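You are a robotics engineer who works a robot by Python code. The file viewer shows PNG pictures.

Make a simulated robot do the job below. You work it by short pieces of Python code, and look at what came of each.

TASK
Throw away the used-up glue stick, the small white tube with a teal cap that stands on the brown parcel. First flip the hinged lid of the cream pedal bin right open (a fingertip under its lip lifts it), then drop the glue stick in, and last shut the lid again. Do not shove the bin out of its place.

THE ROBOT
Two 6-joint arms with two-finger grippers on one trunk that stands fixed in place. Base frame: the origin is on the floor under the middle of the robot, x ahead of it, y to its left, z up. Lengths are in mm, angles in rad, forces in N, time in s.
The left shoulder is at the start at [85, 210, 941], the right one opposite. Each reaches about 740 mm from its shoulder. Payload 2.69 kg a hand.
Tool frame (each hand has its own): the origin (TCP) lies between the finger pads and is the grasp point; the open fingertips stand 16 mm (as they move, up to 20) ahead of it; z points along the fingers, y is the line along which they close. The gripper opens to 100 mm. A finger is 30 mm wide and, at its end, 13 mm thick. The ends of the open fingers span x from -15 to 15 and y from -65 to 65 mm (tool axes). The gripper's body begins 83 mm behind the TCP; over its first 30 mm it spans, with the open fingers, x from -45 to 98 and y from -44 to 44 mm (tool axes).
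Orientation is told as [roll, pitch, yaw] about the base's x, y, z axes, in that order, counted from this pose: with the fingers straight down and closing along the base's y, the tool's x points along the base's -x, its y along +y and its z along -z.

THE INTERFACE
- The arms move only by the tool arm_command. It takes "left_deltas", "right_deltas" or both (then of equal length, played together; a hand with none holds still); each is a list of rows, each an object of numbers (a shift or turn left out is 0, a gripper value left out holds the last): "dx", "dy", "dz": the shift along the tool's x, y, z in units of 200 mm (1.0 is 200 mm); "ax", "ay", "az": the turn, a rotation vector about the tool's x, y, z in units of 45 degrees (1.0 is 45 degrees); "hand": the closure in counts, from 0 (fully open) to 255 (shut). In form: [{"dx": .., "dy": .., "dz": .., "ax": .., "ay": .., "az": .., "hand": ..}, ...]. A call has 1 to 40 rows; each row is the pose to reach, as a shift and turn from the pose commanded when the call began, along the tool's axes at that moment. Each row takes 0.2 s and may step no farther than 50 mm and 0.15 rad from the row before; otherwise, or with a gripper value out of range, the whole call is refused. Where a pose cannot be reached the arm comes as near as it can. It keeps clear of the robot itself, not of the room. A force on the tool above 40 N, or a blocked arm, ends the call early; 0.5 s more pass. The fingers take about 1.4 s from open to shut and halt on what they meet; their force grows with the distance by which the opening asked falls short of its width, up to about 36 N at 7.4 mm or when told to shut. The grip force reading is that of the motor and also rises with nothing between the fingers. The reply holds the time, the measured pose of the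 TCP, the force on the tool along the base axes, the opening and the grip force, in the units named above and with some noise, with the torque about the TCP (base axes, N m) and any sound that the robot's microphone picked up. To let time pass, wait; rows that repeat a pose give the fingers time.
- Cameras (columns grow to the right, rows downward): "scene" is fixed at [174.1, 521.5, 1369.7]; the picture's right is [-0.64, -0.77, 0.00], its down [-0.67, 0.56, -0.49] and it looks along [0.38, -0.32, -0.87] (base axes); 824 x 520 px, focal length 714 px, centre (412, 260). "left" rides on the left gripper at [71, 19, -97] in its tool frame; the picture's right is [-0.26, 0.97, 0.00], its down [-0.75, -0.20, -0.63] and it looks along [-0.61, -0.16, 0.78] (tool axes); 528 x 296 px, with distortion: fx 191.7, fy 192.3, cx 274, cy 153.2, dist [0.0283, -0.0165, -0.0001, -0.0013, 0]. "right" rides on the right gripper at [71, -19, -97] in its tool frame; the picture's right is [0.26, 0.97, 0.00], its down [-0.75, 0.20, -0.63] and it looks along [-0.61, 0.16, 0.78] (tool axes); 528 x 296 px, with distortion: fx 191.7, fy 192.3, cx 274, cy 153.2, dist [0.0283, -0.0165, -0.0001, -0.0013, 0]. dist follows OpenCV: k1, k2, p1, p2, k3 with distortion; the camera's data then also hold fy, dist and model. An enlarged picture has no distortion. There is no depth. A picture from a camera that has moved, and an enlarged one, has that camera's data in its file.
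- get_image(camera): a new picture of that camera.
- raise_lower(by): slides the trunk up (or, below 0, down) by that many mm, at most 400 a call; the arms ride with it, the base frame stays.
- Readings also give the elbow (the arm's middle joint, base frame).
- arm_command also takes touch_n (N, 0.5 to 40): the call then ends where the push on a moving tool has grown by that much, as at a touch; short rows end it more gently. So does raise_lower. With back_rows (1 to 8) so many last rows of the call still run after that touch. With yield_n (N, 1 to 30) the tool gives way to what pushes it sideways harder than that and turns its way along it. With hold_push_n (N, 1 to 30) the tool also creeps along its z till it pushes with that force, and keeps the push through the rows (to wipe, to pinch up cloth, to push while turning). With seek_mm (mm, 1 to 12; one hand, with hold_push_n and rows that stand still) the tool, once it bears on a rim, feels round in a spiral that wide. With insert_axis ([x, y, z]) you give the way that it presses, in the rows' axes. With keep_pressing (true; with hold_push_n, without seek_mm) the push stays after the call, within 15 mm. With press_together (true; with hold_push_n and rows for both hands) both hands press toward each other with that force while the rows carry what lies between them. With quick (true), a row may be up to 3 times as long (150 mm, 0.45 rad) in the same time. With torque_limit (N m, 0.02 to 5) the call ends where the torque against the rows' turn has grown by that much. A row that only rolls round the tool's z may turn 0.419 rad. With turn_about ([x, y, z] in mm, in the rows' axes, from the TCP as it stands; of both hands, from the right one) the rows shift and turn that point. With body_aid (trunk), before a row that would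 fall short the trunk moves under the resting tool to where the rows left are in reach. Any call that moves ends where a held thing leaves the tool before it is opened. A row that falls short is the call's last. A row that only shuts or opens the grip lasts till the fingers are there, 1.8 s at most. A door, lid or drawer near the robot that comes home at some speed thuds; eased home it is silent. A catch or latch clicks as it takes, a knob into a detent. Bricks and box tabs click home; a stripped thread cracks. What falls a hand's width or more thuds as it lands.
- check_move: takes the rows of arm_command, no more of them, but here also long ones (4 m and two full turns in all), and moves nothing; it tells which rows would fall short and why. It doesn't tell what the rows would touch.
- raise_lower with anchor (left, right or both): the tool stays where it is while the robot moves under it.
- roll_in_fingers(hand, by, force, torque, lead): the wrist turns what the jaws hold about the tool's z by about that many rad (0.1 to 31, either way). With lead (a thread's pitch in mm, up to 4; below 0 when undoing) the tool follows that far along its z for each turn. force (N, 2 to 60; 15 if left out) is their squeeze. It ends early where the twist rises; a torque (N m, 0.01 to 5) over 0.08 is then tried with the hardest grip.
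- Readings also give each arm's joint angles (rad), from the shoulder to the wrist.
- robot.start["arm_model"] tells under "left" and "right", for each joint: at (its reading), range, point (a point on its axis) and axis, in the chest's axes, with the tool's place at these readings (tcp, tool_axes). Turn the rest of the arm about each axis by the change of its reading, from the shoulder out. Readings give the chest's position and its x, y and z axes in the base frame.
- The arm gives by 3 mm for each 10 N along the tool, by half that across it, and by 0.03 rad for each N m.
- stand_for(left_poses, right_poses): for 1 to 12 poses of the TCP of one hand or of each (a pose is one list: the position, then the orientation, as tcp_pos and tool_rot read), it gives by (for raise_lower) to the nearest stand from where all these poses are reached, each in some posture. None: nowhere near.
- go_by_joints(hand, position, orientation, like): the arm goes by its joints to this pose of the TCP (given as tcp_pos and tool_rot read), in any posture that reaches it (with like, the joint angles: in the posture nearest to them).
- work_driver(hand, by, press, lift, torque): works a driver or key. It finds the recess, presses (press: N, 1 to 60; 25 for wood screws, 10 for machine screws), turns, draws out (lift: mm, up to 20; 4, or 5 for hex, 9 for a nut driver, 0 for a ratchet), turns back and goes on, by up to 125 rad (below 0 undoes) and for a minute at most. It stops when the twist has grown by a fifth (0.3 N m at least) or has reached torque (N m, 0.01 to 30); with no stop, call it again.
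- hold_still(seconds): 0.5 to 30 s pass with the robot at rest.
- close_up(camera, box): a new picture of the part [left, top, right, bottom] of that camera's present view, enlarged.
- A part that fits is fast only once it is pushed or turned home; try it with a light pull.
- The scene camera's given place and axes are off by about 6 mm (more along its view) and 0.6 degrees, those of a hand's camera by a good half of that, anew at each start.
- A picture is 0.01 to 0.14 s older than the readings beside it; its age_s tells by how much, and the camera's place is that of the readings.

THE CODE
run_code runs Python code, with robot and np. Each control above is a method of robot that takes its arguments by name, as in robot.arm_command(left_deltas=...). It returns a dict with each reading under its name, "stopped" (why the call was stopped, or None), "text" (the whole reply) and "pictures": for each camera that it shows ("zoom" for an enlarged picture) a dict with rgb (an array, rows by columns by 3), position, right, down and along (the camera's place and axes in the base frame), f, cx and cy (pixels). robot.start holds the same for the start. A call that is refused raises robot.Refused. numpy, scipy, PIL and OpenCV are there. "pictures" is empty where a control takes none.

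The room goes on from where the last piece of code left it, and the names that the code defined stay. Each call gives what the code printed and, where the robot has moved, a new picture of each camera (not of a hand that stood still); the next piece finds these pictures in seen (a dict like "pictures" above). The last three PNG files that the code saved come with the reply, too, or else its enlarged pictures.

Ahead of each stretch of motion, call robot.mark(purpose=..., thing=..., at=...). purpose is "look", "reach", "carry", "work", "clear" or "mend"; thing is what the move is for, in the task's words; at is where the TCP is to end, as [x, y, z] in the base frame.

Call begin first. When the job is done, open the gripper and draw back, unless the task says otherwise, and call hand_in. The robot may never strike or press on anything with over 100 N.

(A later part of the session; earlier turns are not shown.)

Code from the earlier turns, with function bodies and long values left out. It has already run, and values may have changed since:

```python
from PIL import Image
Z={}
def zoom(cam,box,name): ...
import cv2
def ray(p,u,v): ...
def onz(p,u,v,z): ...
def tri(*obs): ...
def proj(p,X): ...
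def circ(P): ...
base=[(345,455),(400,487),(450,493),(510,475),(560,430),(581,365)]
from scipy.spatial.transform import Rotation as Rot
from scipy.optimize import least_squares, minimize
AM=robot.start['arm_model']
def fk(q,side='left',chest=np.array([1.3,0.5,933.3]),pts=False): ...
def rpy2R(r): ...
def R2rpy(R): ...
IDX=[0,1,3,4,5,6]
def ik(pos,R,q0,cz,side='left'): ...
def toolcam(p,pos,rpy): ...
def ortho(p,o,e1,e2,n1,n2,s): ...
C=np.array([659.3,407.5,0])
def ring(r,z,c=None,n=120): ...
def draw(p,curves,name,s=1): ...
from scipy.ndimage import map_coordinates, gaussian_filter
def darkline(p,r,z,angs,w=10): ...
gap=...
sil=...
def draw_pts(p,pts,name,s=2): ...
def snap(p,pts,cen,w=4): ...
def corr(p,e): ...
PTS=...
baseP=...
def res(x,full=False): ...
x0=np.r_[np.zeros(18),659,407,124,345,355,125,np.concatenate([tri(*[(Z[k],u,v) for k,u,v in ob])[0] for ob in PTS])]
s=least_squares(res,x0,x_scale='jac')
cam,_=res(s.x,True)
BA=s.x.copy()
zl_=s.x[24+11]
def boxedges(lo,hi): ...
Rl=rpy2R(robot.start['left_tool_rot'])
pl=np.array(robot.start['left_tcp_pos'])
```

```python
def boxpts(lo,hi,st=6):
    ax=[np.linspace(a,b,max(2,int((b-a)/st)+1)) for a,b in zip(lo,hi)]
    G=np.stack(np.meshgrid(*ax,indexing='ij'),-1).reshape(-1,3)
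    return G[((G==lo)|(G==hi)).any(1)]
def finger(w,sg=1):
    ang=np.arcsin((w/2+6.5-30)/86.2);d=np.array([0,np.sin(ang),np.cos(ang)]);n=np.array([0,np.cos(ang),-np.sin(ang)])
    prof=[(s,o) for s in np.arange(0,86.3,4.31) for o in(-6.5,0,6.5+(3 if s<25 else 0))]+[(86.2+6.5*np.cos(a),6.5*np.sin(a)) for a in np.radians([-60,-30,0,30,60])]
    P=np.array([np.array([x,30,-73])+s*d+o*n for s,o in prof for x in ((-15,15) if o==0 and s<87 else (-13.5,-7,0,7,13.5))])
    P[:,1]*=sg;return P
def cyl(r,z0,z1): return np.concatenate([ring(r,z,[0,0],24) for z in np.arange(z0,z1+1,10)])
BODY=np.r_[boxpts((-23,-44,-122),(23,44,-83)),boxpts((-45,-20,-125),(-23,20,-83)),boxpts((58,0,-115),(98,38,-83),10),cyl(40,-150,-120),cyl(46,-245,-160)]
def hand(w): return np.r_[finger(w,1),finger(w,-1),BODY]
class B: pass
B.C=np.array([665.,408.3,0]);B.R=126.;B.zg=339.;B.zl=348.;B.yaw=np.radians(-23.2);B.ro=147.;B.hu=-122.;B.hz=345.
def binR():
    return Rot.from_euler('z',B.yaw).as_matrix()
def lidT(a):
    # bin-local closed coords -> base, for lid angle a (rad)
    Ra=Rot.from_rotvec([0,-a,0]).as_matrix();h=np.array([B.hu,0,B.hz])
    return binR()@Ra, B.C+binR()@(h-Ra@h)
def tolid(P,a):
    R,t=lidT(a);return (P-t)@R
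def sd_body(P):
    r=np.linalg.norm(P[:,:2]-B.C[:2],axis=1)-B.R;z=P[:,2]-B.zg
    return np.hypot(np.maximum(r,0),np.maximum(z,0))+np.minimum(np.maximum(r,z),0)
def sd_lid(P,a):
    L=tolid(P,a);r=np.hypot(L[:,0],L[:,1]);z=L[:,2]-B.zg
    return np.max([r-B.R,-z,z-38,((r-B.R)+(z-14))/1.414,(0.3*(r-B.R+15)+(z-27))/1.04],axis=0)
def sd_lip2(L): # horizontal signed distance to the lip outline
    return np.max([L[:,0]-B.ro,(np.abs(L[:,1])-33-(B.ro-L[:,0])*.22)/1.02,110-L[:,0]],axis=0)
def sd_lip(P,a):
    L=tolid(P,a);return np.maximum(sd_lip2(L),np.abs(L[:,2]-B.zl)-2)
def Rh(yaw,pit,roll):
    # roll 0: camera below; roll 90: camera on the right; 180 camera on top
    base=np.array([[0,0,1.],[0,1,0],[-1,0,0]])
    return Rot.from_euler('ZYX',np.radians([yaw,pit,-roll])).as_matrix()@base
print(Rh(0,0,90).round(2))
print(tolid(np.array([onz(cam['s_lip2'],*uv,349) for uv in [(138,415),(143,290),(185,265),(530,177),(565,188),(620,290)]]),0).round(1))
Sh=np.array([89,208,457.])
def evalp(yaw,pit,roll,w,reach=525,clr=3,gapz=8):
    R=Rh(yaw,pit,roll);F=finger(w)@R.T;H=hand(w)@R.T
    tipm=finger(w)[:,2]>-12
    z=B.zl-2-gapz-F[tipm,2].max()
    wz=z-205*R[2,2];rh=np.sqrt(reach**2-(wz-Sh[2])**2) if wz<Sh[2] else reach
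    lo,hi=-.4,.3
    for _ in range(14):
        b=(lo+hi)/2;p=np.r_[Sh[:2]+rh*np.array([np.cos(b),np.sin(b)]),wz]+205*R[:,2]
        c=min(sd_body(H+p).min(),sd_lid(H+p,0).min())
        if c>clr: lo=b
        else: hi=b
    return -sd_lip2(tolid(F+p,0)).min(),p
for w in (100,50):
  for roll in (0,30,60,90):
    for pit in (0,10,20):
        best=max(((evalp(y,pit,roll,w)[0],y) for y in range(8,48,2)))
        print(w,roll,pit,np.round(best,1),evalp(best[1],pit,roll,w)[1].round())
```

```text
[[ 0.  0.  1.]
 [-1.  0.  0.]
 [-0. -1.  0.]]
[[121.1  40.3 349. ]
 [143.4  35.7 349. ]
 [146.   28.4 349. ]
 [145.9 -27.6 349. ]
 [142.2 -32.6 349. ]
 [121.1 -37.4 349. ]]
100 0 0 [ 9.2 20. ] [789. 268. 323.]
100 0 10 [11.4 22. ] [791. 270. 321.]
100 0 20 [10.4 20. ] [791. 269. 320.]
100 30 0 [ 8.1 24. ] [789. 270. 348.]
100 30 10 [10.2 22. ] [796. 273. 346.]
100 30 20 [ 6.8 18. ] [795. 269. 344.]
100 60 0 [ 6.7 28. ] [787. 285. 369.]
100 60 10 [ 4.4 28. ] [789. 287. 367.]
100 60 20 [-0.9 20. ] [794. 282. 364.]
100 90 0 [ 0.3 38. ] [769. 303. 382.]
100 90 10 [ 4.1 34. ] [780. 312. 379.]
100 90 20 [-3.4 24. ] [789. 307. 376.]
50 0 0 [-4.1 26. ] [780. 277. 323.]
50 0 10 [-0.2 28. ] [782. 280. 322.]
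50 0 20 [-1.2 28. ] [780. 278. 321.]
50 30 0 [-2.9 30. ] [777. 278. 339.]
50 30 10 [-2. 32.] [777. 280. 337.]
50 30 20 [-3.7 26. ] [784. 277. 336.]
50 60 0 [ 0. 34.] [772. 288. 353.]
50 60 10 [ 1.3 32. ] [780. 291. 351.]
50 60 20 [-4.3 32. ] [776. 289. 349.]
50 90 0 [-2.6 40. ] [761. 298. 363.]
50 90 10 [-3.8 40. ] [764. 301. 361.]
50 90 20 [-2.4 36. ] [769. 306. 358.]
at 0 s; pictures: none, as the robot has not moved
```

```python
for reach in (520,525,528,530):
    for roll in (0,15,30):
        best=max(((evalp(y,pit,roll,100,reach)[0],y,pit) for y in range(18,30,2) for pit in (6,10,14)))
        p=evalp(best[1],best[2],roll,100,reach)[1];R=Rh(best[1],best[2],roll)
        out=[]
        for q0 in ([1.2,.2,0,.5,1.5,.4,-1.5],[1.2,.2,0,.5,-1.5,.4,1.5]):
            q,e=ik(p,R,q0,443);out.append((q.round(2).tolist(),round(e,1)))
        r=robot.stand_for(left_poses=[list(map(float,np.r_[p,R2rpy(R)]))])
        print(reach,roll,np.round(best,1),p.round(),out,r['text'][:200])
```

```text
520 0 [ 9.3 20.  10. ] [789. 268. 321.] [([1.46, 0.28, 0.0, 0.03, 2.15, 0.37, -1.81], np.float64(7.8)), ([1.16, 0.18, 0.0, 0.29, -1.2, -0.42, 1.52], np.float64(0.0))] by: None
520 15 [ 9.2 20.  10. ] [791. 267. 334.] [([1.48, 0.29, 0.0, 0.03, 2.22, 0.37, -1.62], np.float64(7.8)), ([1.19, 0.18, 0.0, 0.3, -1.14, -0.43, 1.72], np.float64(0.0))] by: None
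520 30 [ 7.3 20.  10. ] [793. 269. 346.] [([1.5, 0.31, 0.0, 0.03, 2.28, 0.37, -1.42], np.float64(7.8)), ([1.21, 0.19, 0.0, 0.31, -1.08, -0.44, 1.92], np.float64(0.0))] by: None
525 0 [11.4 22.  10. ] [791. 270. 321.] [([1.47, 0.27, 0.0, 0.03, 2.14, 0.4, -1.79], np.float64(3.1)), ([1.24, 0.2, 0.0, 0.12, -1.39, -0.41, 1.75], np.float64(0.0))] by: None
525 15 [11.9 22.  10. ] [794. 271. 334.] [([1.49, 0.29, 0.0, 0.03, 2.2, 0.4, -1.59], np.float64(3.1)), ([1.26, 0.2, 0.0, 0.12, -1.33, -0.42, 1.95], np.float64(0.0))] by: None
525 30 [10.2 22.  10. ] [796. 273. 346.] [([1.5, 0.3, 0.0, 0.03, 2.25, 0.4, -1.39], np.float64(3.1)), ([1.28, 0.2, 0.0, 0.13, -1.27, -0.42, 2.15], np.float64(0.0))] by: None
528 0 [12.6 22.  10. ] [794. 273. 321.] [([1.46, 0.28, 0.0, 0.03, 2.15, 0.39, -1.81], np.float64(0.3)), ([1.27, 0.22, 0.0, 0.03, -1.5, -0.39, 1.88], np.float64(1.7))] by: None
528 15 [12.2 22.  10. ] [797. 272. 334.] [([1.48, 0.29, 0.0, 0.03, 2.21, 0.39, -1.6], np.float64(0.3)), ([1.3, 0.22, 0.0, 0.03, -1.44, -0.39, 2.07], np.float64(1.6))] by: None
528 30 [11.3 24.  10. ] [796. 275. 346.] [([1.51, 0.29, 0.0, 0.03, 2.23, 0.44, -1.36], np.float64(0.3)), ([1.32, 0.21, 0.0, 0.03, -1.37, -0.44, 2.27], np.float64(1.6))] by: None
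530 0 [12.8 24.  10. ] [794. 272. 321.] [([1.45, 0.27, 0.0, 0.07, 2.16, 0.45, -1.81], np.float64(0.0)), ([1.28, 0.2, 0.0, 0.03, -1.47, -0.43, 1.85], np.float64(3.5))] by: None
530 15 [13.9 24.  10. ] [796. 273. 334.] [([1.47, 0.28, 0.0, 0.07, 2.21, 0.45, -1.61], np.float64(0.0)), ([1.3, 0.21, 0.0, 0.03, -1.42, -0.43, 2.06], np.float64(3.4))] by: None
530 30 [13. 24. 10.] [798. 276. 346.] [([1.49, 0.3, 0.0, 0.07, 2.26, 0.44, -1.4], np.float64(0.0)), ([1.32, 0.21, 0.0, 0.03, -1.37, -0.43, 2.27], np.float64(3.4))] by: None
at 0 s; pictures: scene
```

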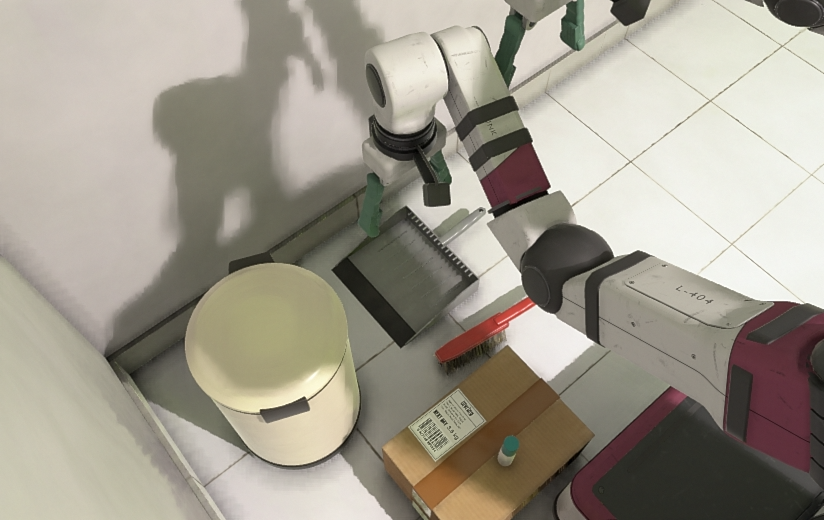

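```python
def _rv(a,t):
    K=np.array([[0,-a[2],a[1]],[a[2],0,-a[0]],[-a[1],a[0],0]]);return np.eye(3)+np.sin(t)*K+(1-np.cos(t))*K@K
_M={s:dict(ax=[np.array(a)/max(np.linalg.norm(a),1e-9) for a in AM[s]['axis']],pt=np.array(AM[s]['point']),at=np.array(AM[s]['at']),tcp=np.array(AM[s]['tcp']),Rt=Rot.from_matrix(np.array(AM[s]['tool_axes']).T).as_matrix(),rg=np.array(AM[s]['range'])) for s in('left','right')}
def fk2(q,cz,side='left'):
    m=_M[side];R=np.eye(3);t=np.array([1.3,.5,cz]);P=[];A=[]
    for i in IDX:
        p=m['pt'][i];P.append(R@p+t);A.append(R@m['ax'][i])
        Ri=_rv(m['ax'][i],q[i]-m['at'][i]);t=t+R@(p-Ri@p);R=R@Ri
    return R@m['tcp']+t,R@m['Rt'],np.array(P),np.array(A)
def ik(pos,R,q0,cz,side='left',n=80):
    q=np.array(q0,float);rg=_M[side]['rg']
    for _ in range(n):
        p,Rt,P,A=fk2(q,cz,side)
        e=np.r_[pos-p,200*cv2.Rodrigues(R@Rt.T)[0][:,0]];en=np.linalg.norm(e)
        if en<.02: break
        J=np.r_[np.cross(A,p-P).T,200*A.T]
        d=np.linalg.solve(J.T@J+(4+en*3)*np.eye(6),J.T@e)
        d*=min(1,.4/np.abs(d).max());q[IDX]+=d;q=np.clip(q,rg[:,0],rg[:,1])
    return q,en
rng=np.random.default_rng(0)
def allik(p,R,cz,n=30):
    S=[];rg=_M['left']['rg']
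    for _ in range(n):
        q0=rng.uniform(rg[:,0],rg[:,1]);q0[0]=rng.uniform(-.5,2);q0[1]=rng.uniform(-.3,1)
        q,e=ik(p,R,q0,cz)
        if e<.3 and not any(np.abs(q-s).max()<.1 for s in S): S.append(q)
    return S
def relrow(p0,R0_,p,R,hand=None):
    d=R0_.T@(np.array(p)-p0)/200;a=Rot.from_matrix(R0_.T@R).as_rotvec()/(np.pi/4)
    r=dict(zip(['dx','dy','dz','ax','ay','az'],map(float,np.r_[d,a])))
    if hand is not None: r['hand']=float(hand)
    return r
for reach in (505,515,520,525,530,534):
    p=evalp(22,10,15,100,reach)[1];R=Rh(22,10,15)
    print(reach,p.round());[print('   ',q.round(2)) for q in allik(p,R,443)]
    print(robot.stand_for(left_poses=[list(map(float,np.r_[p,R2rpy(R)]))])['text'],'|',robot.stand_for(left_poses=[list(map(float,np.r_[p+[0,0,490],R2rpy(R)]))])['text'])
    print(robot.check_move(left_deltas=[relrow(pl,Rl,p+[0,0,490],R)])['text'])
```

```text
505 [773. 253. 334.]
    [ 1.08  0.12  0.    0.58 -0.98 -0.6   1.49]
    [ 1.05  0.29  0.    0.96  2.69  0.78 -2.17]
by: None | by: -100.0
left hand would fall short: row 1 (row 1: the arm would meet the other arm; short by 77.0 mm and 0.419 rad; another posture of the arm reaches the last pose; with body_aid the robot looks for a place from which the rows are in reach)
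515 [783. 262. 334.]
    [ 1.15  0.15  0.    0.41 -1.07 -0.52  1.62]
    [ 1.1   0.31  0.    0.83  2.68  0.71 -2.13]
by: None | by: -100.0
every row is in reach
520 [789. 267. 334.]
    [ 1.19  0.17  0.    0.3  -1.15 -0.48  1.74]
    [ 1.13  0.32  0.    0.76  2.66  0.67 -2.11]
by: None | by: None
every row is in reach
525 [794. 271. 334.]
    [ 1.26  0.2   0.    0.12 -1.33 -0.42  1.95]
    [ 1.17  0.32  0.    0.67  2.64  0.63 -2.08]
by: None | by: None
every row is in reach
530 [799. 273. 334.]
    [ 1.22  0.32  0.    0.56  2.6   0.57 -2.04]
    [ 1.46  0.3   0.    0.07  2.25  0.4  -1.65]
by: None | by: None
left hand would fall short: row 1 (row 1: joint 3 at its end (1 is at the shoulder); short by 5.0 mm and 0.017 rad; another posture of the arm reaches the last pose; with body_aid the robot looks for a place from which the rows are in reach)
534 [803. 275. 334.]
    [ 1.29  0.32  0.    0.41  2.53  0.51 -1.95]
by: None | by: None
left hand would fall short: row 1 (row 1: joint 3 at its end (1 is at the shoulder); short by 10.0 mm and 0.052 rad; another posture of the arm reaches the last pose; with body_aid the robot looks for a place from which the rows are in reach)
at 0 s; pictures: scene
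```

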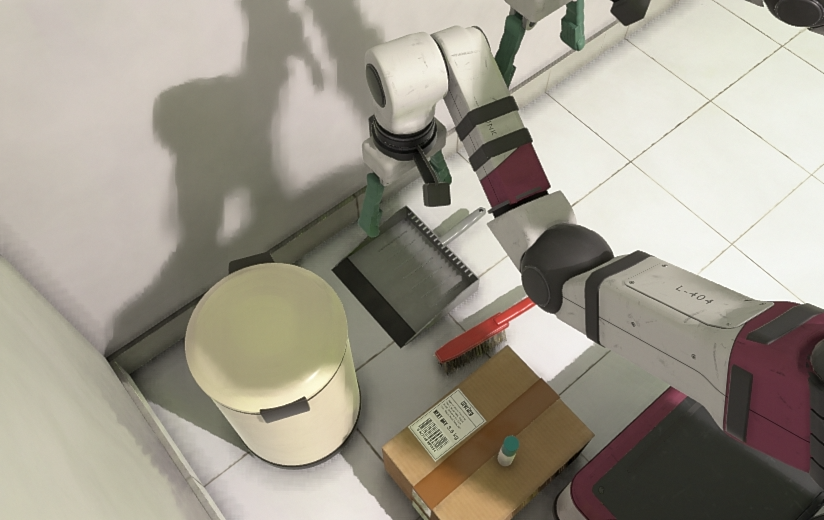

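```python
from scipy.interpolate import PchipInterpolator as PC
def armpts(q,cz,side='left'):
    p,R,P,A=fk2(q,cz,side)
    d=P[4]-P[3];fe=P[3]+A[3]*(d@A[3])
    segs=[(P[1],P[2],58),(P[2],P[3],55),(P[3],fe,42),(fe,P[4],42)]
    return np.concatenate([np.c_[np.linspace(a,b,12),np.full(12,r)] for a,b,r in segs])
G=np.array([306.,207])
def armclr(q,cz,a):
    S=armpts(q,cz);P=S[:,:3]
    g=np.hypot(np.linalg.norm(P[:,:2]-G,axis=1),np.maximum(P[:,2]-240,0))-13-S[:,3]
    return round(g.min()),round((np.minimum(sd_body(P),sd_lid(P,a))-S[:,3]).min())
def lidpose(adeg,psi,th,rho,w,tt,clr=3.5,gapz=0):
    a=np.radians(adeg);RL,tL=lidT(a);Rr=Rh(psi,th,rho)
    F0=finger(w,-1);F=F0@Rr.T;H=hand(w)@Rr.T
    pt=tt-F[:,1].max()
    def place(pa):
        L=F+[pa,pt,0];m=sd_lip2(L)<1
        if not m.any(): m=F0[:,2]>0
        return np.array([pa,pt,B.zl-2-gapz-F[m,2].max()])
    lo,hi=100,230
    for _ in range(12):
        pa=(lo+hi)/2;W=(H+place(pa))@RL.T+tL;nf=len(F)
        c=np.minimum(sd_body(W),sd_lid(W,a))
        rr=np.hypot(*(F+place(pa))[:,:2].T)[(F+place(pa))[:,2]>B.zg-25].min()-B.R
        if min(c.min(),rr)>clr: hi=pa
        else: lo=pa
    pr=place(hi);W=(H+pr)@RL.T+tL;c=np.minimum(sd_body(W),sd_lid(W,a))
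    info=dict(ov=round(-sd_lip2(F+pr).min(),1),cf=round(c[:nf].min(),1),cf2=round(c[nf:2*nf].min(),1),ov2=round(-sd_lip2(H[nf:2*nf]+pr).min(),1),cb=round(c[2*nf:].min(),1))
    return RL@pr+tL,RL@Rr,{k:float(v) for k,v in info.items()}
KEY=np.array([[0,45,10,-165,100,-17],[8,49,10,-163,100,-13],[20,58,10,-153,100,-8],[40,75,8,-127,100,-8],[60,90,6,-100,85,-10],[75,98,5,-90,45,-12],[90,103,5,-90,35,-12],[112,106,5,-90,35,-12]],float)
def sim(KEY,cz=443,angs=(0,4,8,14,20,30,40,50,60,70,80,90,100,110)):
    f=PC(KEY[:,0],KEY[:,1:]);q=np.array([1.2,.2,0,.2,-1.3,-.45,-1.2])
    for a in angs:
        p,R,i=lidpose(a,*f(a));q,e=ik(p,R,q,cz,n=200)
        print(a,p.round(),q.round(2),round(e,1),i,armclr(q,cz,np.radians(a)),fk2(q,cz)[2][2].round())
sim(KEY)
```

```text
0 [801. 274. 345.] [ 1.35  0.23  0.    0.03 -1.52 -0.37 -0.98] 42.3 {'ov': 11.2, 'cf': 69.0, 'cf2': 4.2, 'ov2': 11.2, 'cb': 6.0} (115, 43) [376. 201. 418.]
4 [802. 277. 365.] [ 1.37  0.24  0.    0.03 -1.57 -0.4  -0.87] 43.9 {'ov': 13.0, 'cf': 69.2, 'cf2': 3.5, 'ov2': 13.0, 'cb': 5.8} (121, 42) [377. 201. 425.]
8 [801. 281. 387.] [ 1.4   0.25  0.    0.03 -1.59 -0.44 -0.78] 43.2 {'ov': 14.4, 'cf': 69.1, 'cf2': 3.6, 'ov2': 14.4, 'cb': 6.6} (127, 43) [378. 200. 432.]
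14 [799. 290. 421.] [ 1.45  0.25  0.    0.03 -1.59 -0.51 -0.63] 53.4 {'ov': 16.0, 'cf': 69.2, 'cf2': 3.5, 'ov2': 16.0, 'cb': 8.7} (140, 47) [379. 198. 448.]
20 [793. 300. 455.] [ 1.5   0.26  0.    0.03 -1.55 -0.59 -0.48] 57.9 {'ov': 17.4, 'cf': 72.2, 'cf2': 3.5, 'ov2': 17.4, 'cb': 12.8} (152, 55) [379. 194. 464.]
30 [770. 320. 510.] [ 1.57  0.26  0.    0.03 -1.43 -0.75 -0.25] 40.8 {'ov': 18.2, 'cf': 78.3, 'cf2': 3.7, 'ov2': 18.2, 'cb': 18.8} (168, 69) [378. 189. 484.]
40 [736. 346. 555.] [ 1.52  0.27  0.    0.24 -1.21 -0.96 -0.15] 0.0 {'ov': 18.4, 'cf': 80.8, 'cf2': 5.5, 'ov2': 18.4, 'cb': 22.4} (157, 76) [379. 196. 471.]
50 [690. 372. 584.] [ 1.45  0.3   0.    0.6  -1.05 -1.18 -0.01] 0.0 {'ov': 18.4, 'cf': 75.9, 'cf2': 5.6, 'ov2': 18.4, 'cb': 29.3} (143, 83) [379. 211. 451.]
60 [642. 394. 600.] [ 1.4   0.34  0.    0.87 -0.95 -1.38  0.18] 0.0 {'ov': 18.5, 'cf': 62.8, 'cf2': 4.3, 'ov2': 18.5, 'cb': 37.4} (134, 76) [378. 226. 441.]
70 [602. 404. 605.] [ 1.37  0.37  0.    1.07 -0.89 -1.56  0.35] 0.0 {'ov': 18.3, 'cf': 38.3, 'cf2': 3.5, 'ov2': 18.3, 'cb': 25.9} (130, 70) [376. 237. 435.]
80 [564. 418. 611.] [ 1.35  0.43  0.    1.27 -0.8  -1.7   0.42] 0.0 {'ov': 18.4, 'cf': 25.5, 'cf2': 3.5, 'ov2': 18.4, 'cb': 27.4} (131, 59) [374. 255. 433.]
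90 [523. 435. 612.] [ 1.3   0.52  0.    1.51 -0.69 -1.85  0.47] 0.0 {'ov': 18.2, 'cf': 22.3, 'cf2': 3.5, 'ov2': 18.2, 'cb': 30.8} (132, 45) [367. 284. 428.]
100 [480. 453. 605.] [ 1.21  0.65  0.    1.75 -0.54 -2.    0.58] 0.0 {'ov': 17.9, 'cf': 22.3, 'cf2': 3.5, 'ov2': 17.9, 'cb': 33.6} (137, 39) [352. 322. 418.]
110 [439. 470. 590.] [ 1.08  0.82  0.    2.02 -0.34 -2.01  0.81] 40.6 {'ov': 17.4, 'cf': 22.4, 'cf2': 3.5, 'ov2': 17.4, 'cb': 35.4} (150, 43) [322. 373. 406.]
at 0 s; pictures: none, as the robot has not moved
```

```python
QG=np.array([1.2,.2,0,.4,-1.2,-.5,-1.0])
def lidpose_r(a,psi,th,rho,w,tt,q,cz,q4min=.08,**k):
    p,R,i=lidpose(a,psi,th,rho,w,tt,**k);q1,e=ik(p,R,q,cz,n=120)
    if e<.3 and q1[3]>q4min: return p,R,i,q1,tt
    lo,hi=tt-35,tt
    for _ in range(7):
        m=(lo+hi)/2;p,R,i=lidpose(a,psi,th,rho,w,m,**k);q1,e=ik(p,R,q,cz,n=120)
        if e<.3 and q1[3]>q4min: lo=m
        else: hi=m
    p,R,i=lidpose(a,psi,th,rho,w,lo,**k);q1,e=ik(p,R,q,cz,n=120)
    return p,R,i,q1,lo
for rho in (-180,-165):
  for th in (4,8,12):
    for psi in (41,44,47):
        p,R,i,q,tt=lidpose_r(0,psi,th,rho,100,-15,QG,443,clr=3,gapz=7)
        print(rho,th,psi,round(tt,1),p.round(),q.round(2),i['ov'],i['cf2'],i['cb'])
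for a in (8,15,25,35):
    for psi in (44,48,52,56,62):
        p,R,i,q,tt=lidpose_r(a,psi,8+a*.3,-170+a*.7,100,-10,QG,443,clr=3)
        print(a,psi,round(tt,1),p.round(),q.round(2),i['ov'],i['cf2'],i['cb'])
```

```text
-180 4 41 -21.3 [796. 269. 324.] [ 1.21  0.26  0.    0.1  -1.88 -0.33 -0.92] 8.4 3.9 3.0
-180 4 44 -22.7 [792. 270. 324.] [ 1.21  0.23  0.    0.1  -1.77 -0.4  -1.02] 11.5 3.0 4.5
-180 4 47 -28.7 [788. 268. 325.] [ 1.23  0.2   0.    0.08 -1.71 -0.47 -1.08] 7.2 3.0 10.7
-180 8 41 -19.6 [797. 269. 324.] [ 1.23  0.24  0.    0.09 -1.61 -0.31 -1.18] 7.8 4.1 3.0
-180 8 44 -20.5 [794. 271. 324.] [ 1.24  0.22  0.    0.08 -1.56 -0.38 -1.22] 11.5 3.0 4.0
-180 8 47 -26.2 [790. 269. 325.] [ 1.25  0.19  0.    0.08 -1.51 -0.45 -1.27] 9.3 3.0 9.7
-180 12 41 -18.8 [798. 269. 324.] [ 1.26  0.22  0.    0.09 -1.33 -0.31 -1.46] 8.2 4.1 3.0
-180 12 44 -19.6 [794. 272. 324.] [ 1.27  0.21  0.    0.09 -1.31 -0.38 -1.46] 11.7 3.0 3.9
-180 12 47 -25.1 [790. 269. 325.] [ 1.28  0.18  0.    0.08 -1.3  -0.46 -1.47] 10.1 3.0 9.5
-165 4 41 -21.8 [799. 266. 339.] [ 1.23  0.25  0.    0.11 -1.77 -0.33 -0.77] 5.9 5.5 3.0
-165 4 44 -22.4 [795. 269. 339.] [ 1.24  0.23  0.    0.1  -1.71 -0.39 -0.83] 10.0 3.7 3.0
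-165 4 47 -26.5 [791. 269. 339.] [ 1.25  0.21  0.    0.09 -1.65 -0.47 -0.89] 9.2 3.0 6.4
-165 8 41 -20.5 [800. 267. 339.] [ 1.26  0.24  0.    0.09 -1.53 -0.31 -1.  ] 6.7 5.5 3.0
-165 8 44 -20.5 [797. 271. 339.] [ 1.27  0.22  0.    0.09 -1.49 -0.38 -1.03] 11.4 3.1 3.0
-165 8 47 -24.8 [792. 270. 339.] [ 1.27  0.2   0.    0.09 -1.45 -0.45 -1.07] 10.7 3.0 6.9
-165 12 41 -19.4 [800. 269. 339.] [ 1.29  0.22  0.    0.1  -1.22 -0.33 -1.31] 7.4 4.4 3.0
-165 12 44 -20.5 [797. 271. 339.] [ 1.29  0.2   0.    0.1  -1.23 -0.39 -1.29] 11.5 3.0 4.1
-165 12 47 -24.6 [793. 270. 340.] [ 1.31  0.19  0.    0.08 -1.24 -0.46 -1.26] 11.0 3.0 8.3
8 44 -11.4 [804. 278. 385.] [ 1.32  0.26  0.    0.1  -1.48 -0.35 -0.95] 9.6 3.0 3.2
8 48 -15.5 [798. 279. 386.] [ 1.33  0.23  0.    0.09 -1.42 -0.45 -1.  ] 13.9 3.4 6.5
8 52 -25.6 [792. 273. 388.] [ 1.35  0.19  0.    0.08 -1.37 -0.55 -1.04] 10.6 3.0 15.6
8 56 -43.4 [783. 261. 387.] [ 1.36  0.14  0.    0.09 -1.33 -0.67 -1.06] -5.4 3.0 29.3
8 62 -45 [787. 263. 387.] [ 1.49  0.14  0.    0.03 -1.43 -0.72 -0.87] -7.0 3.0 38.3
15 44 -10 [799. 283. 426.] [ 1.26  0.25  0.    0.37 -1.12 -0.41 -1.2 ] 10.4 4.0 3.7
15 48 -10 [798. 286. 425.] [ 1.31  0.24  0.    0.27 -1.22 -0.46 -1.07] 13.2 4.0 6.5
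15 52 -11.4 [796. 288. 425.] [ 1.39  0.24  0.    0.09 -1.36 -0.51 -0.89] 16.6 3.0 9.4
15 56 -23.9 [789. 281. 428.] [ 1.41  0.2   0.    0.09 -1.3  -0.61 -0.93] 12.2 3.0 20.4
15 62 -45 [780. 267. 427.] [ 1.5   0.15  0.    0.03 -1.33 -0.74 -0.83] -7.1 3.0 37.2
25 44 -10 [782. 293. 480.] [ 1.21  0.26  0.    0.67 -0.84 -0.5  -1.3 ] 9.8 4.7 5.3
25 48 -10 [782. 296. 479.] [ 1.24  0.25  0.    0.61 -0.91 -0.56 -1.22] 12.5 4.7 7.1
25 52 -10 [781. 300. 478.] [ 1.28  0.25  0.    0.54 -0.97 -0.61 -1.13] 15.8 3.1 9.6
25 56 -10 [782. 302. 478.] [ 1.34  0.24  0.    0.41 -1.05 -0.65 -1.01] 17.9 3.0 13.8
25 62 -15.2 [781. 302. 481.] [ 1.5   0.24  0.    0.08 -1.2  -0.68 -0.77] 18.3 3.0 23.5
35 44 -10 [757. 309. 530.] [ 1.17  0.31  0.    0.93 -0.64 -0.59 -1.29] 9.2 6.1 8.5
35 48 -10 [756. 312. 529.] [ 1.19  0.29  0.    0.89 -0.71 -0.65 -1.22] 11.7 5.2 10.8
35 52 -10 [756. 315. 527.] [ 1.22  0.28  0.    0.84 -0.76 -0.7  -1.15] 14.9 3.6 12.6
35 56 -10 [756. 318. 527.] [ 1.26  0.28  0.    0.77 -0.8  -0.75 -1.08] 17.7 3.0 15.3
35 62 -10 [759. 322. 527.] [ 1.35  0.27  0.    0.62 -0.88 -0.81 -0.96] 18.4 3.0 21.1
at 0 s; pictures: none, as the robot has not moved
```

```python
ST=dict(robot.start)
def upd(r):
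    for k,v in r.items():
        if k!='pictures': ST[k]=v
    return r
def cur(side='left'): return np.array(ST[side+'_tcp_pos'],float),rpy2R(ST[side+'_tool_rot'])
def mkrows(poses,side='left',base=None):
    p0,Rb=cur(side) if base is None else base;rows=[];prev=np.zeros(3)
    for ps in poses:
        p,R=ps[0],ps[1]
        d=Rb.T@(np.array(p)-p0)/200;a=Rot.from_matrix(Rb.T@R).as_rotvec();n=np.linalg.norm(a)
        if n>1:
            a2=a*(n-2*np.pi)/n
            if np.linalg.norm(a2-prev)<np.linalg.norm(a-prev): a=a2
        prev=a
        r=dict(zip(['dx','dy','dz','ax','ay','az'],map(float,np.r_[d,a/(np.pi/4)])))
        if len(ps)>2 and ps[2] is not None: r['hand']=int(round(ps[2]))
        rows.append(r)
    return rows
def steps(poses,side='left'):
    P=[cur(side)]+list(poses)
    return round(max(np.linalg.norm(a[0]-b[0]) for a,b in zip(P,P[1:])),1),round(max(Rot.from_matrix(a[1].T@b[1]).magnitude() for a,b in zip(P,P[1:])),3)
def ease(n,k=3):
    v=np.minimum(np.minimum(np.arange(1,n+1),np.arange(n,0,-1)),k+1).astype(float);return np.cumsum(v)/v.sum()
def show(r):
    print(r['stopped'],{k:r[k] for k in r if k in('time','left_tcp_pos','left_tool_rot','left_wrist_force','left_moment','left_width','left_grip_force','left_joint angles','chest position','right_tcp_pos') or 'sound' in k})
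Rpre=Rh(21.8,10,-170);ppre=np.array([778,243,333+490.])
qs=np.array(ST['left_joint angles']);qp,e=ik(ppre,Rpre,QG,933.3);print(qp,e)
qr=np.array(ST['right_joint angles']);qr2=qr+np.array([0,.3,0,0,.03,-.03,0])
n=28;sv=ease(n,2)
Lp=[fk2(qs+(qp-qs)*s,933.3)[:2] for s in sv]
Rp=[fk2(qr+(qr2-qr)*s,933.3,'right')[:2] for s in np.r_[ease(14,3),np.ones(n-14)]]
print(steps(Lp),steps(Rp,'right'));print(np.array([p for p,R in Lp[::3]]).round());print(Rp[-1][0])
lr=mkrows(Lp);rr=mkrows(Rp,'right',base=fk2(qr,933.3,'right')[:2])
print(robot.check_move(left_deltas=lr,right_deltas=rr)['text'])
```

```text
[ 1.121  0.109  0.     0.482 -1.051 -0.575 -1.65 ] 0.007511487663378412
(np.float64(13.1), 0.131) (np.float64(14.1), 0.027)
[[566. 215. 656.]
 [594. 234. 660.]
 [625. 256. 671.]
 [653. 276. 689.]
 [680. 291. 712.]
 [705. 298. 739.]
 [728. 296. 767.]
 [749. 284. 793.]
 [767. 262. 813.]
 [778. 243. 823.]]
[597.171 -71.972 856.284]
every row is in reach
at 0 s; pictures: scene
```

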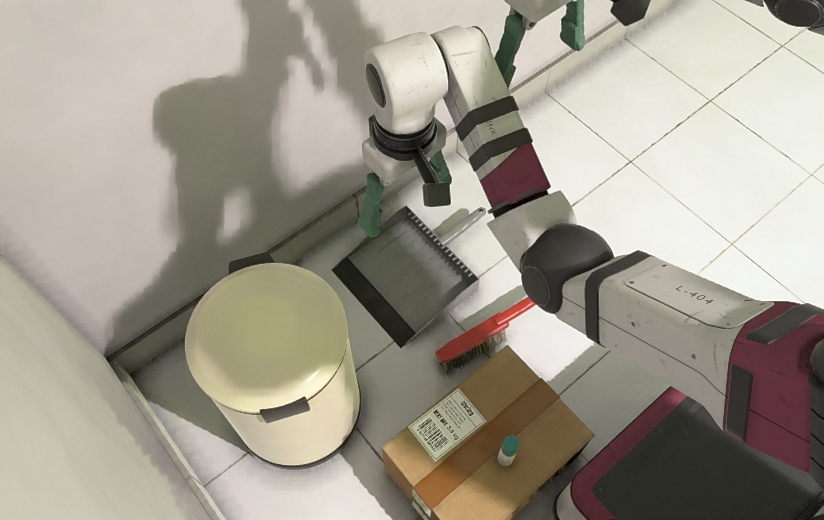

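```python
robot.mark(purpose='reach',thing='lip of the pedal bin lid',at=[795,271,333])
r=upd(robot.arm_command(left_deltas=lr,right_deltas=rr));show(r)
print(r['text'])
V={}
V['hi']=robot.get_image(camera='left')['pictures']['left']
if r['stopped'] is None and np.linalg.norm(cur()[0]-ppre)<10:
    r=upd(robot.raise_lower(by=-380));show(r);print(r['trunk travel left (down, up)'])
```

```text
None {'time': 6.2, 'left_tcp_pos': [778.1, 245.1, 822.5], 'left_tool_rot': [0.777, 1.325, -1.967], 'left_wrist_force': [0.0, -0.5, -0.2], 'left_moment': [0.02, 0.01, 0.0], 'left_width': 100.0, 'left_grip_force': 0.1, 'left_joint angles': [1.126, 0.112, 0.0, 0.466, -1.066, -0.567, -1.632], 'right_tcp_pos': [596.4, -71.8, 856.7], 'chest position': [1.3, 0.4, 933.3]}
time: 6.2
left_tcp_pos: [778.1, 245.1, 822.5]
left_tool_rot: [0.777, 1.325, -1.967]
left_wrist_force: [0.0, -0.5, -0.2]
left_moment: [0.02, 0.01, 0.0]
left_width: 100.0
left_grip_force: 0.1
left_joint angles: [1.126, 0.112, 0.0, 0.466, -1.066, -0.567, -1.632]
left_elbow: [358.5, 186.2, 835.2]
right_tcp_pos: [596.4, -71.8, 856.7]
right_tool_rot: [0.043, -0.096, -0.276]
right_wrist_force: [-0.4, 0.8, -0.5]
right_moment: [-0.04, 0.02, -0.02]
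right_width: 99.8
right_grip_force: 0.1
right_joint angles: [1.564, 0.22, 0.0, 0.565, -2.81, 1.974, -2.618]
right_elbow: [376.2, -177.0, 970.1]
left joints allow a turn about the tool's z of: [1.396, -4.538]
right joints allow a turn about the tool's z of: [5.585, -0.349]
trunk travel left (down, up): [-491.0, 449.0]
chest position: [1.3, 0.4, 933.3]
chest axes: [[1.0, 0.0, -0.0002], [0.0, 1.0, 0.0], [0.0002, 0.0, 1.0]]
None {'time': 11.2, 'left_tcp_pos': [778.2, 243.9, 443.5], 'left_tool_rot': [0.783, 1.325, -1.962], 'left_wrist_force': [0.4, 0.2, -0.2], 'left_moment': [0.0, -0.03, -0.01], 'left_width': 100.0, 'left_grip_force': 0.0, 'left_joint angles': [1.131, 0.113, 0.0, 0.45, -1.079, -0.562, -1.614], 'right_tcp_pos': [597.0, -71.7, 476.2], 'chest position': [-0.1, 0.6, 554.2]}
[-111.0, 829.0]
at 11 s; pictures: scene, right, left
```

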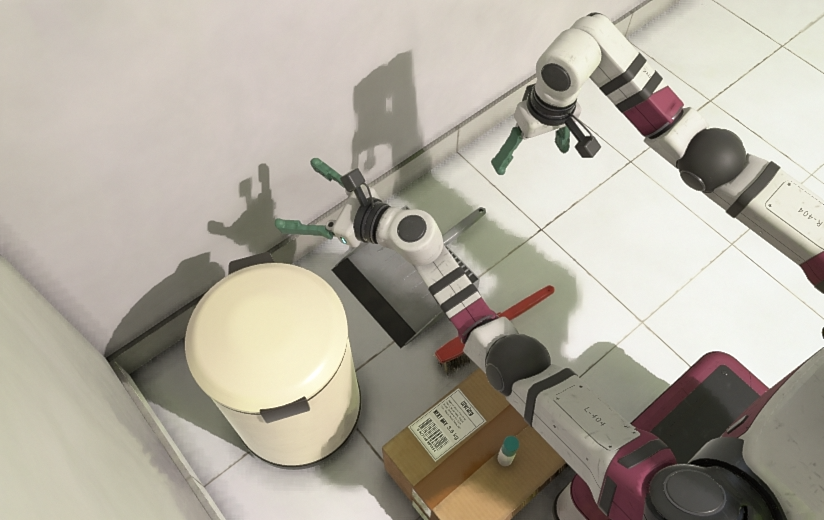

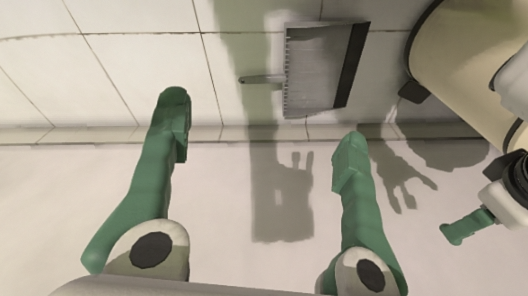

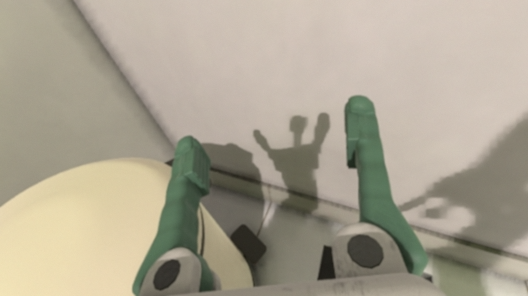

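```python
PO={}
PO['1']=cur()
zoom('left',[0,130,290,296],'l1');zoom('right',[420,110,528,250],'r1');zoom('scene',[215,195,365,290],'s1')
def lipcurve(a=0):
    R,t=lidT(a);L=np.array([[120,38.5,0],[143,34,0],[B.ro,28,0],[B.ro,-28,0],[143,-34,0],[120,-38.5,0]])+[0,0,B.zl+1.5];return L@R.T+t
def lidring(r,z,a=0):
    R,t=lidT(a);return ring(r,z,[0,0])@R.T+t
def front(p,c):
    X=c-p['position'];return c[(X@p['along'])>.35*np.linalg.norm(X,axis=1)]
for k,s_ in (('l1',2),('r1',2),('s1',1)):
    E={'s':BA[0:6],'l':BA[6:12],'r':BA[12:18]}[k[0]];p=corr(Z[k],E)
    draw(p,[front(p,ring(B.R,B.zg,B.C)),lipcurve()],k+'.png',s_)
p,R=cur();W=hand(100)@R.T+p-[0,0,110];print(np.minimum(sd_body(W),sd_lid(W,0)).min(),sd_lip2(tolid(W,0)).min())
```

```text
14.083125513801065 16.361758378701662
at 11 s; pictures: l1.png, r1.png, s1.png
```

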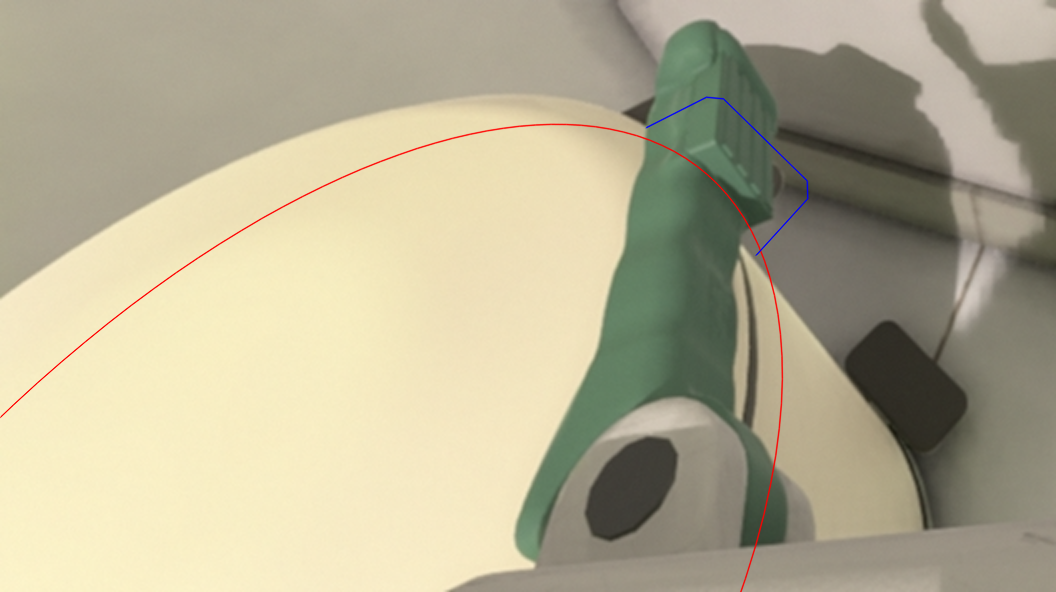

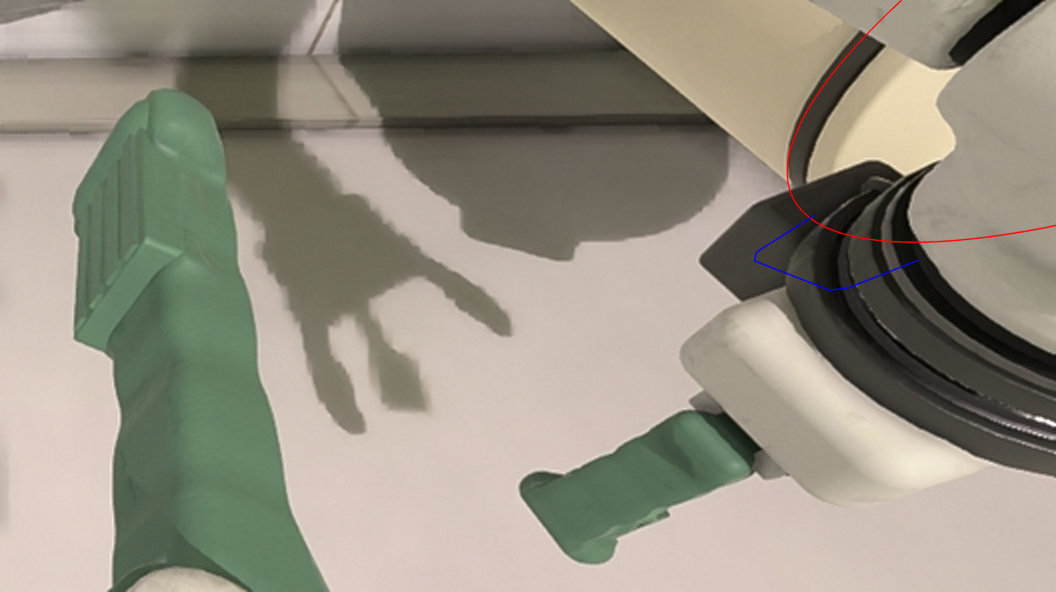

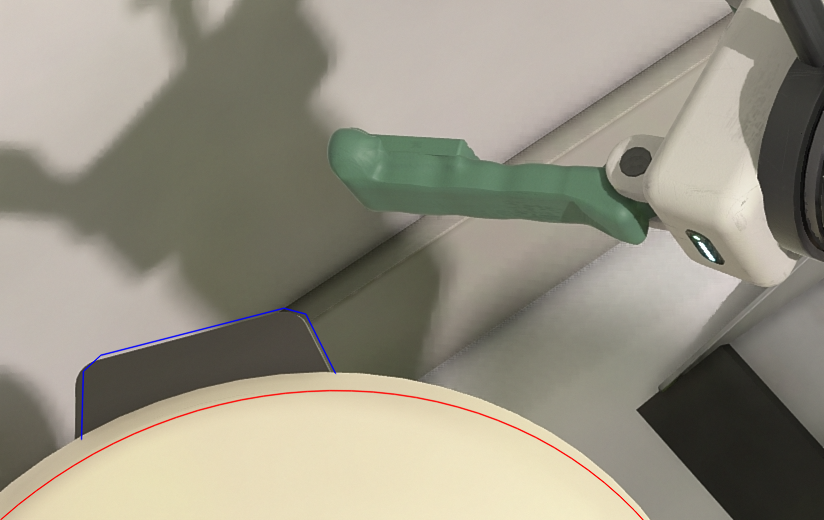

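```python
r=upd(robot.raise_lower(by=-110));show(r);print(r['trunk travel left (down, up)'])
PO['2']=cur()
zoom('left',[40,60,300,230],'l2');zoom('right',[400,110,528,270],'r2');zoom('scene',[215,215,365,310],'s2')
for k,s_ in (('l2',2),('r2',2),('s2',1)):
    E={'s':BA[0:6],'l':BA[6:12],'r':BA[12:18]}[k[0]];p=corr(Z[k],E)
    draw(p,[front(p,ring(B.R,B.zg,B.C)),lipcurve()],k+'.png',s_)
```

```text
None {'time': 13.1, 'left_tcp_pos': [777.7, 244.2, 333.6], 'left_tool_rot': [0.782, 1.325, -1.959], 'left_wrist_force': [-0.2, 0.0, -0.6], 'left_moment': [0.03, 0.01, -0.02], 'left_width': 100.0, 'left_grip_force': 0.0, 'left_joint angles': [1.131, 0.113, 0.0, 0.457, -1.07, -0.565, -1.625], 'right_tcp_pos': [595.5, -73.5, 367.5], 'chest position': [-0.1, 0.1, 442.4]}
[-1.0, 939.0]
at 13 s; pictures: scene, right, left, l2.png, r2.png, s2.png
```

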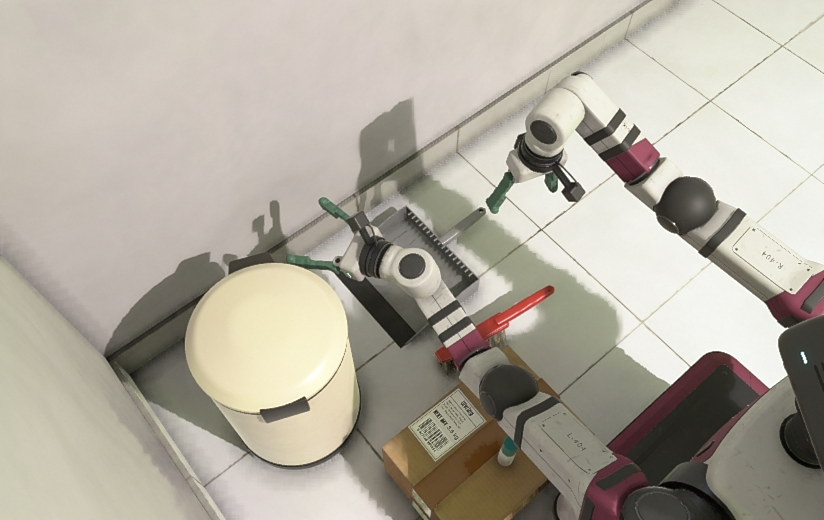

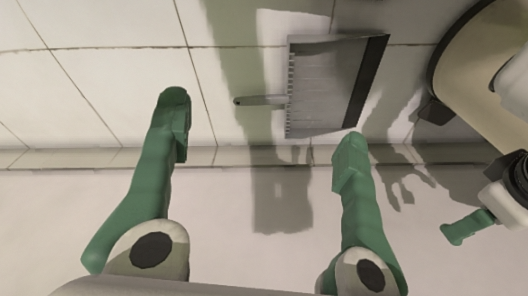

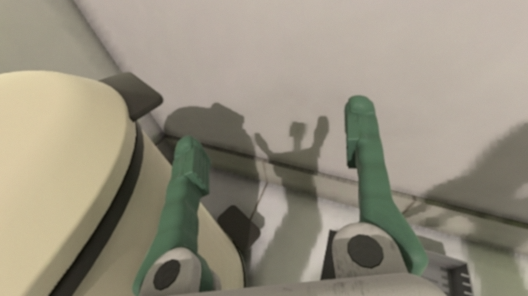

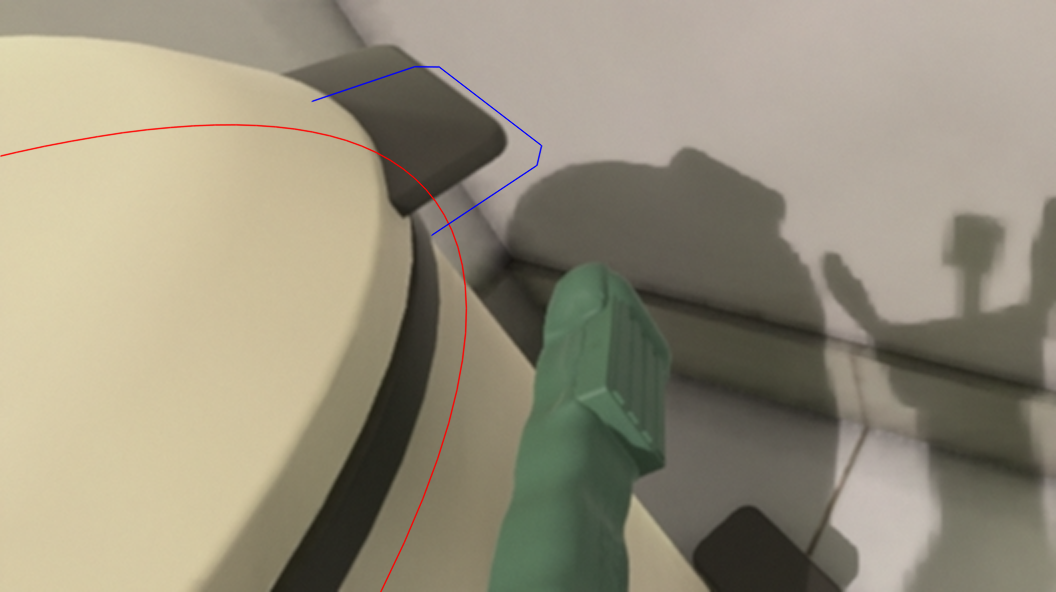

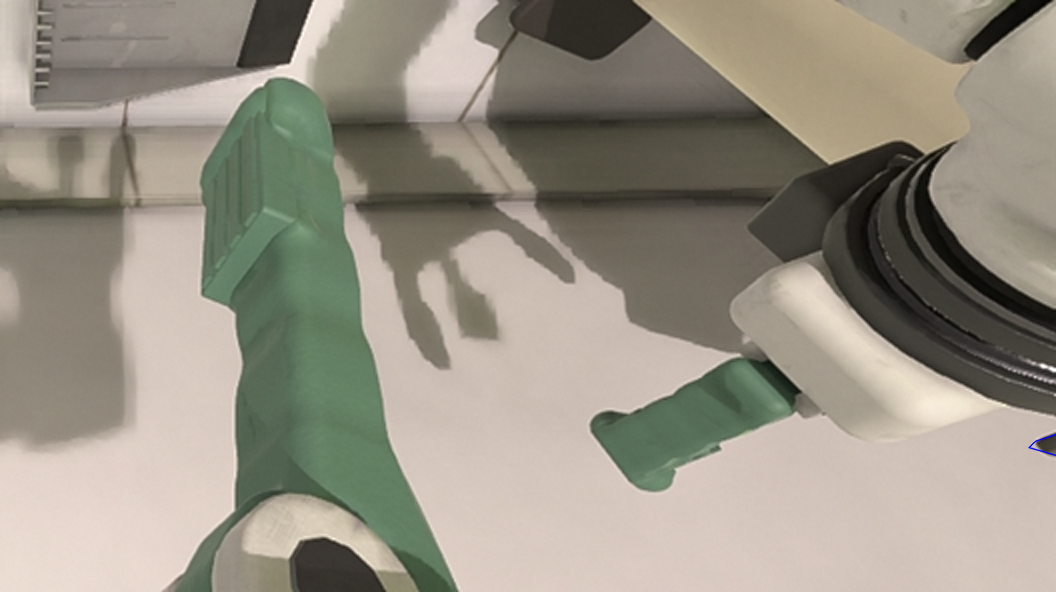

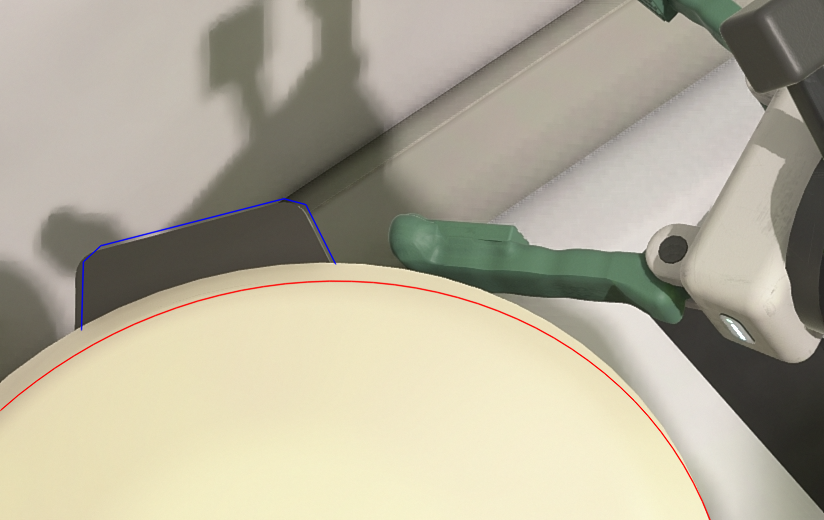

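```python
zoom('left',[85,60,215,165],'l2b');zoom('right',[490,200,528,260],'r2b')
Image.fromarray(Z['l2b']['rgb']).resize((1056,592),Image.BICUBIC).save('a.png')
Image.fromarray(Z['r2b']['rgb']).resize((1056,592),Image.BICUBIC).save('b.png')
zoom('left',[110,80,450,296],'l2f')
Image.fromarray(Z['l2f']['rgb']).resize((1056,592),Image.BICUBIC).save('c.png')
for k in ('l1','l2','l2b','l2f'):
    p=Z[k];print(p['position'],p['along'],p['right'])
t_=toolcam(Z['l2'],PO['2'][0],R2rpy(PO['2'][1]));print({k:t_[k] for k in('position','right','down','along')})
```

```text
[704.1 206.2 532.4] [ 0.59   0.296 -0.751] [ 0.357 -0.93  -0.086]
[705.  207.3 422.6] [ 0.59   0.295 -0.751] [ 0.357 -0.93  -0.085]
[705.  207.3 422.6] [ 0.59   0.295 -0.751] [ 0.357 -0.93  -0.085]
[705.  207.3 422.6] [ 0.59   0.295 -0.751] [ 0.357 -0.93  -0.085]
{'position': array([ 71.318,  19.583, -95.384]), 'right': array([-0.259,  0.966, -0.004]), 'down': array([-0.75 , -0.204, -0.629]), 'along': array([-0.608, -0.16 ,  0.778])}
at 13 s; pictures: a.png, b.png, c.png
```

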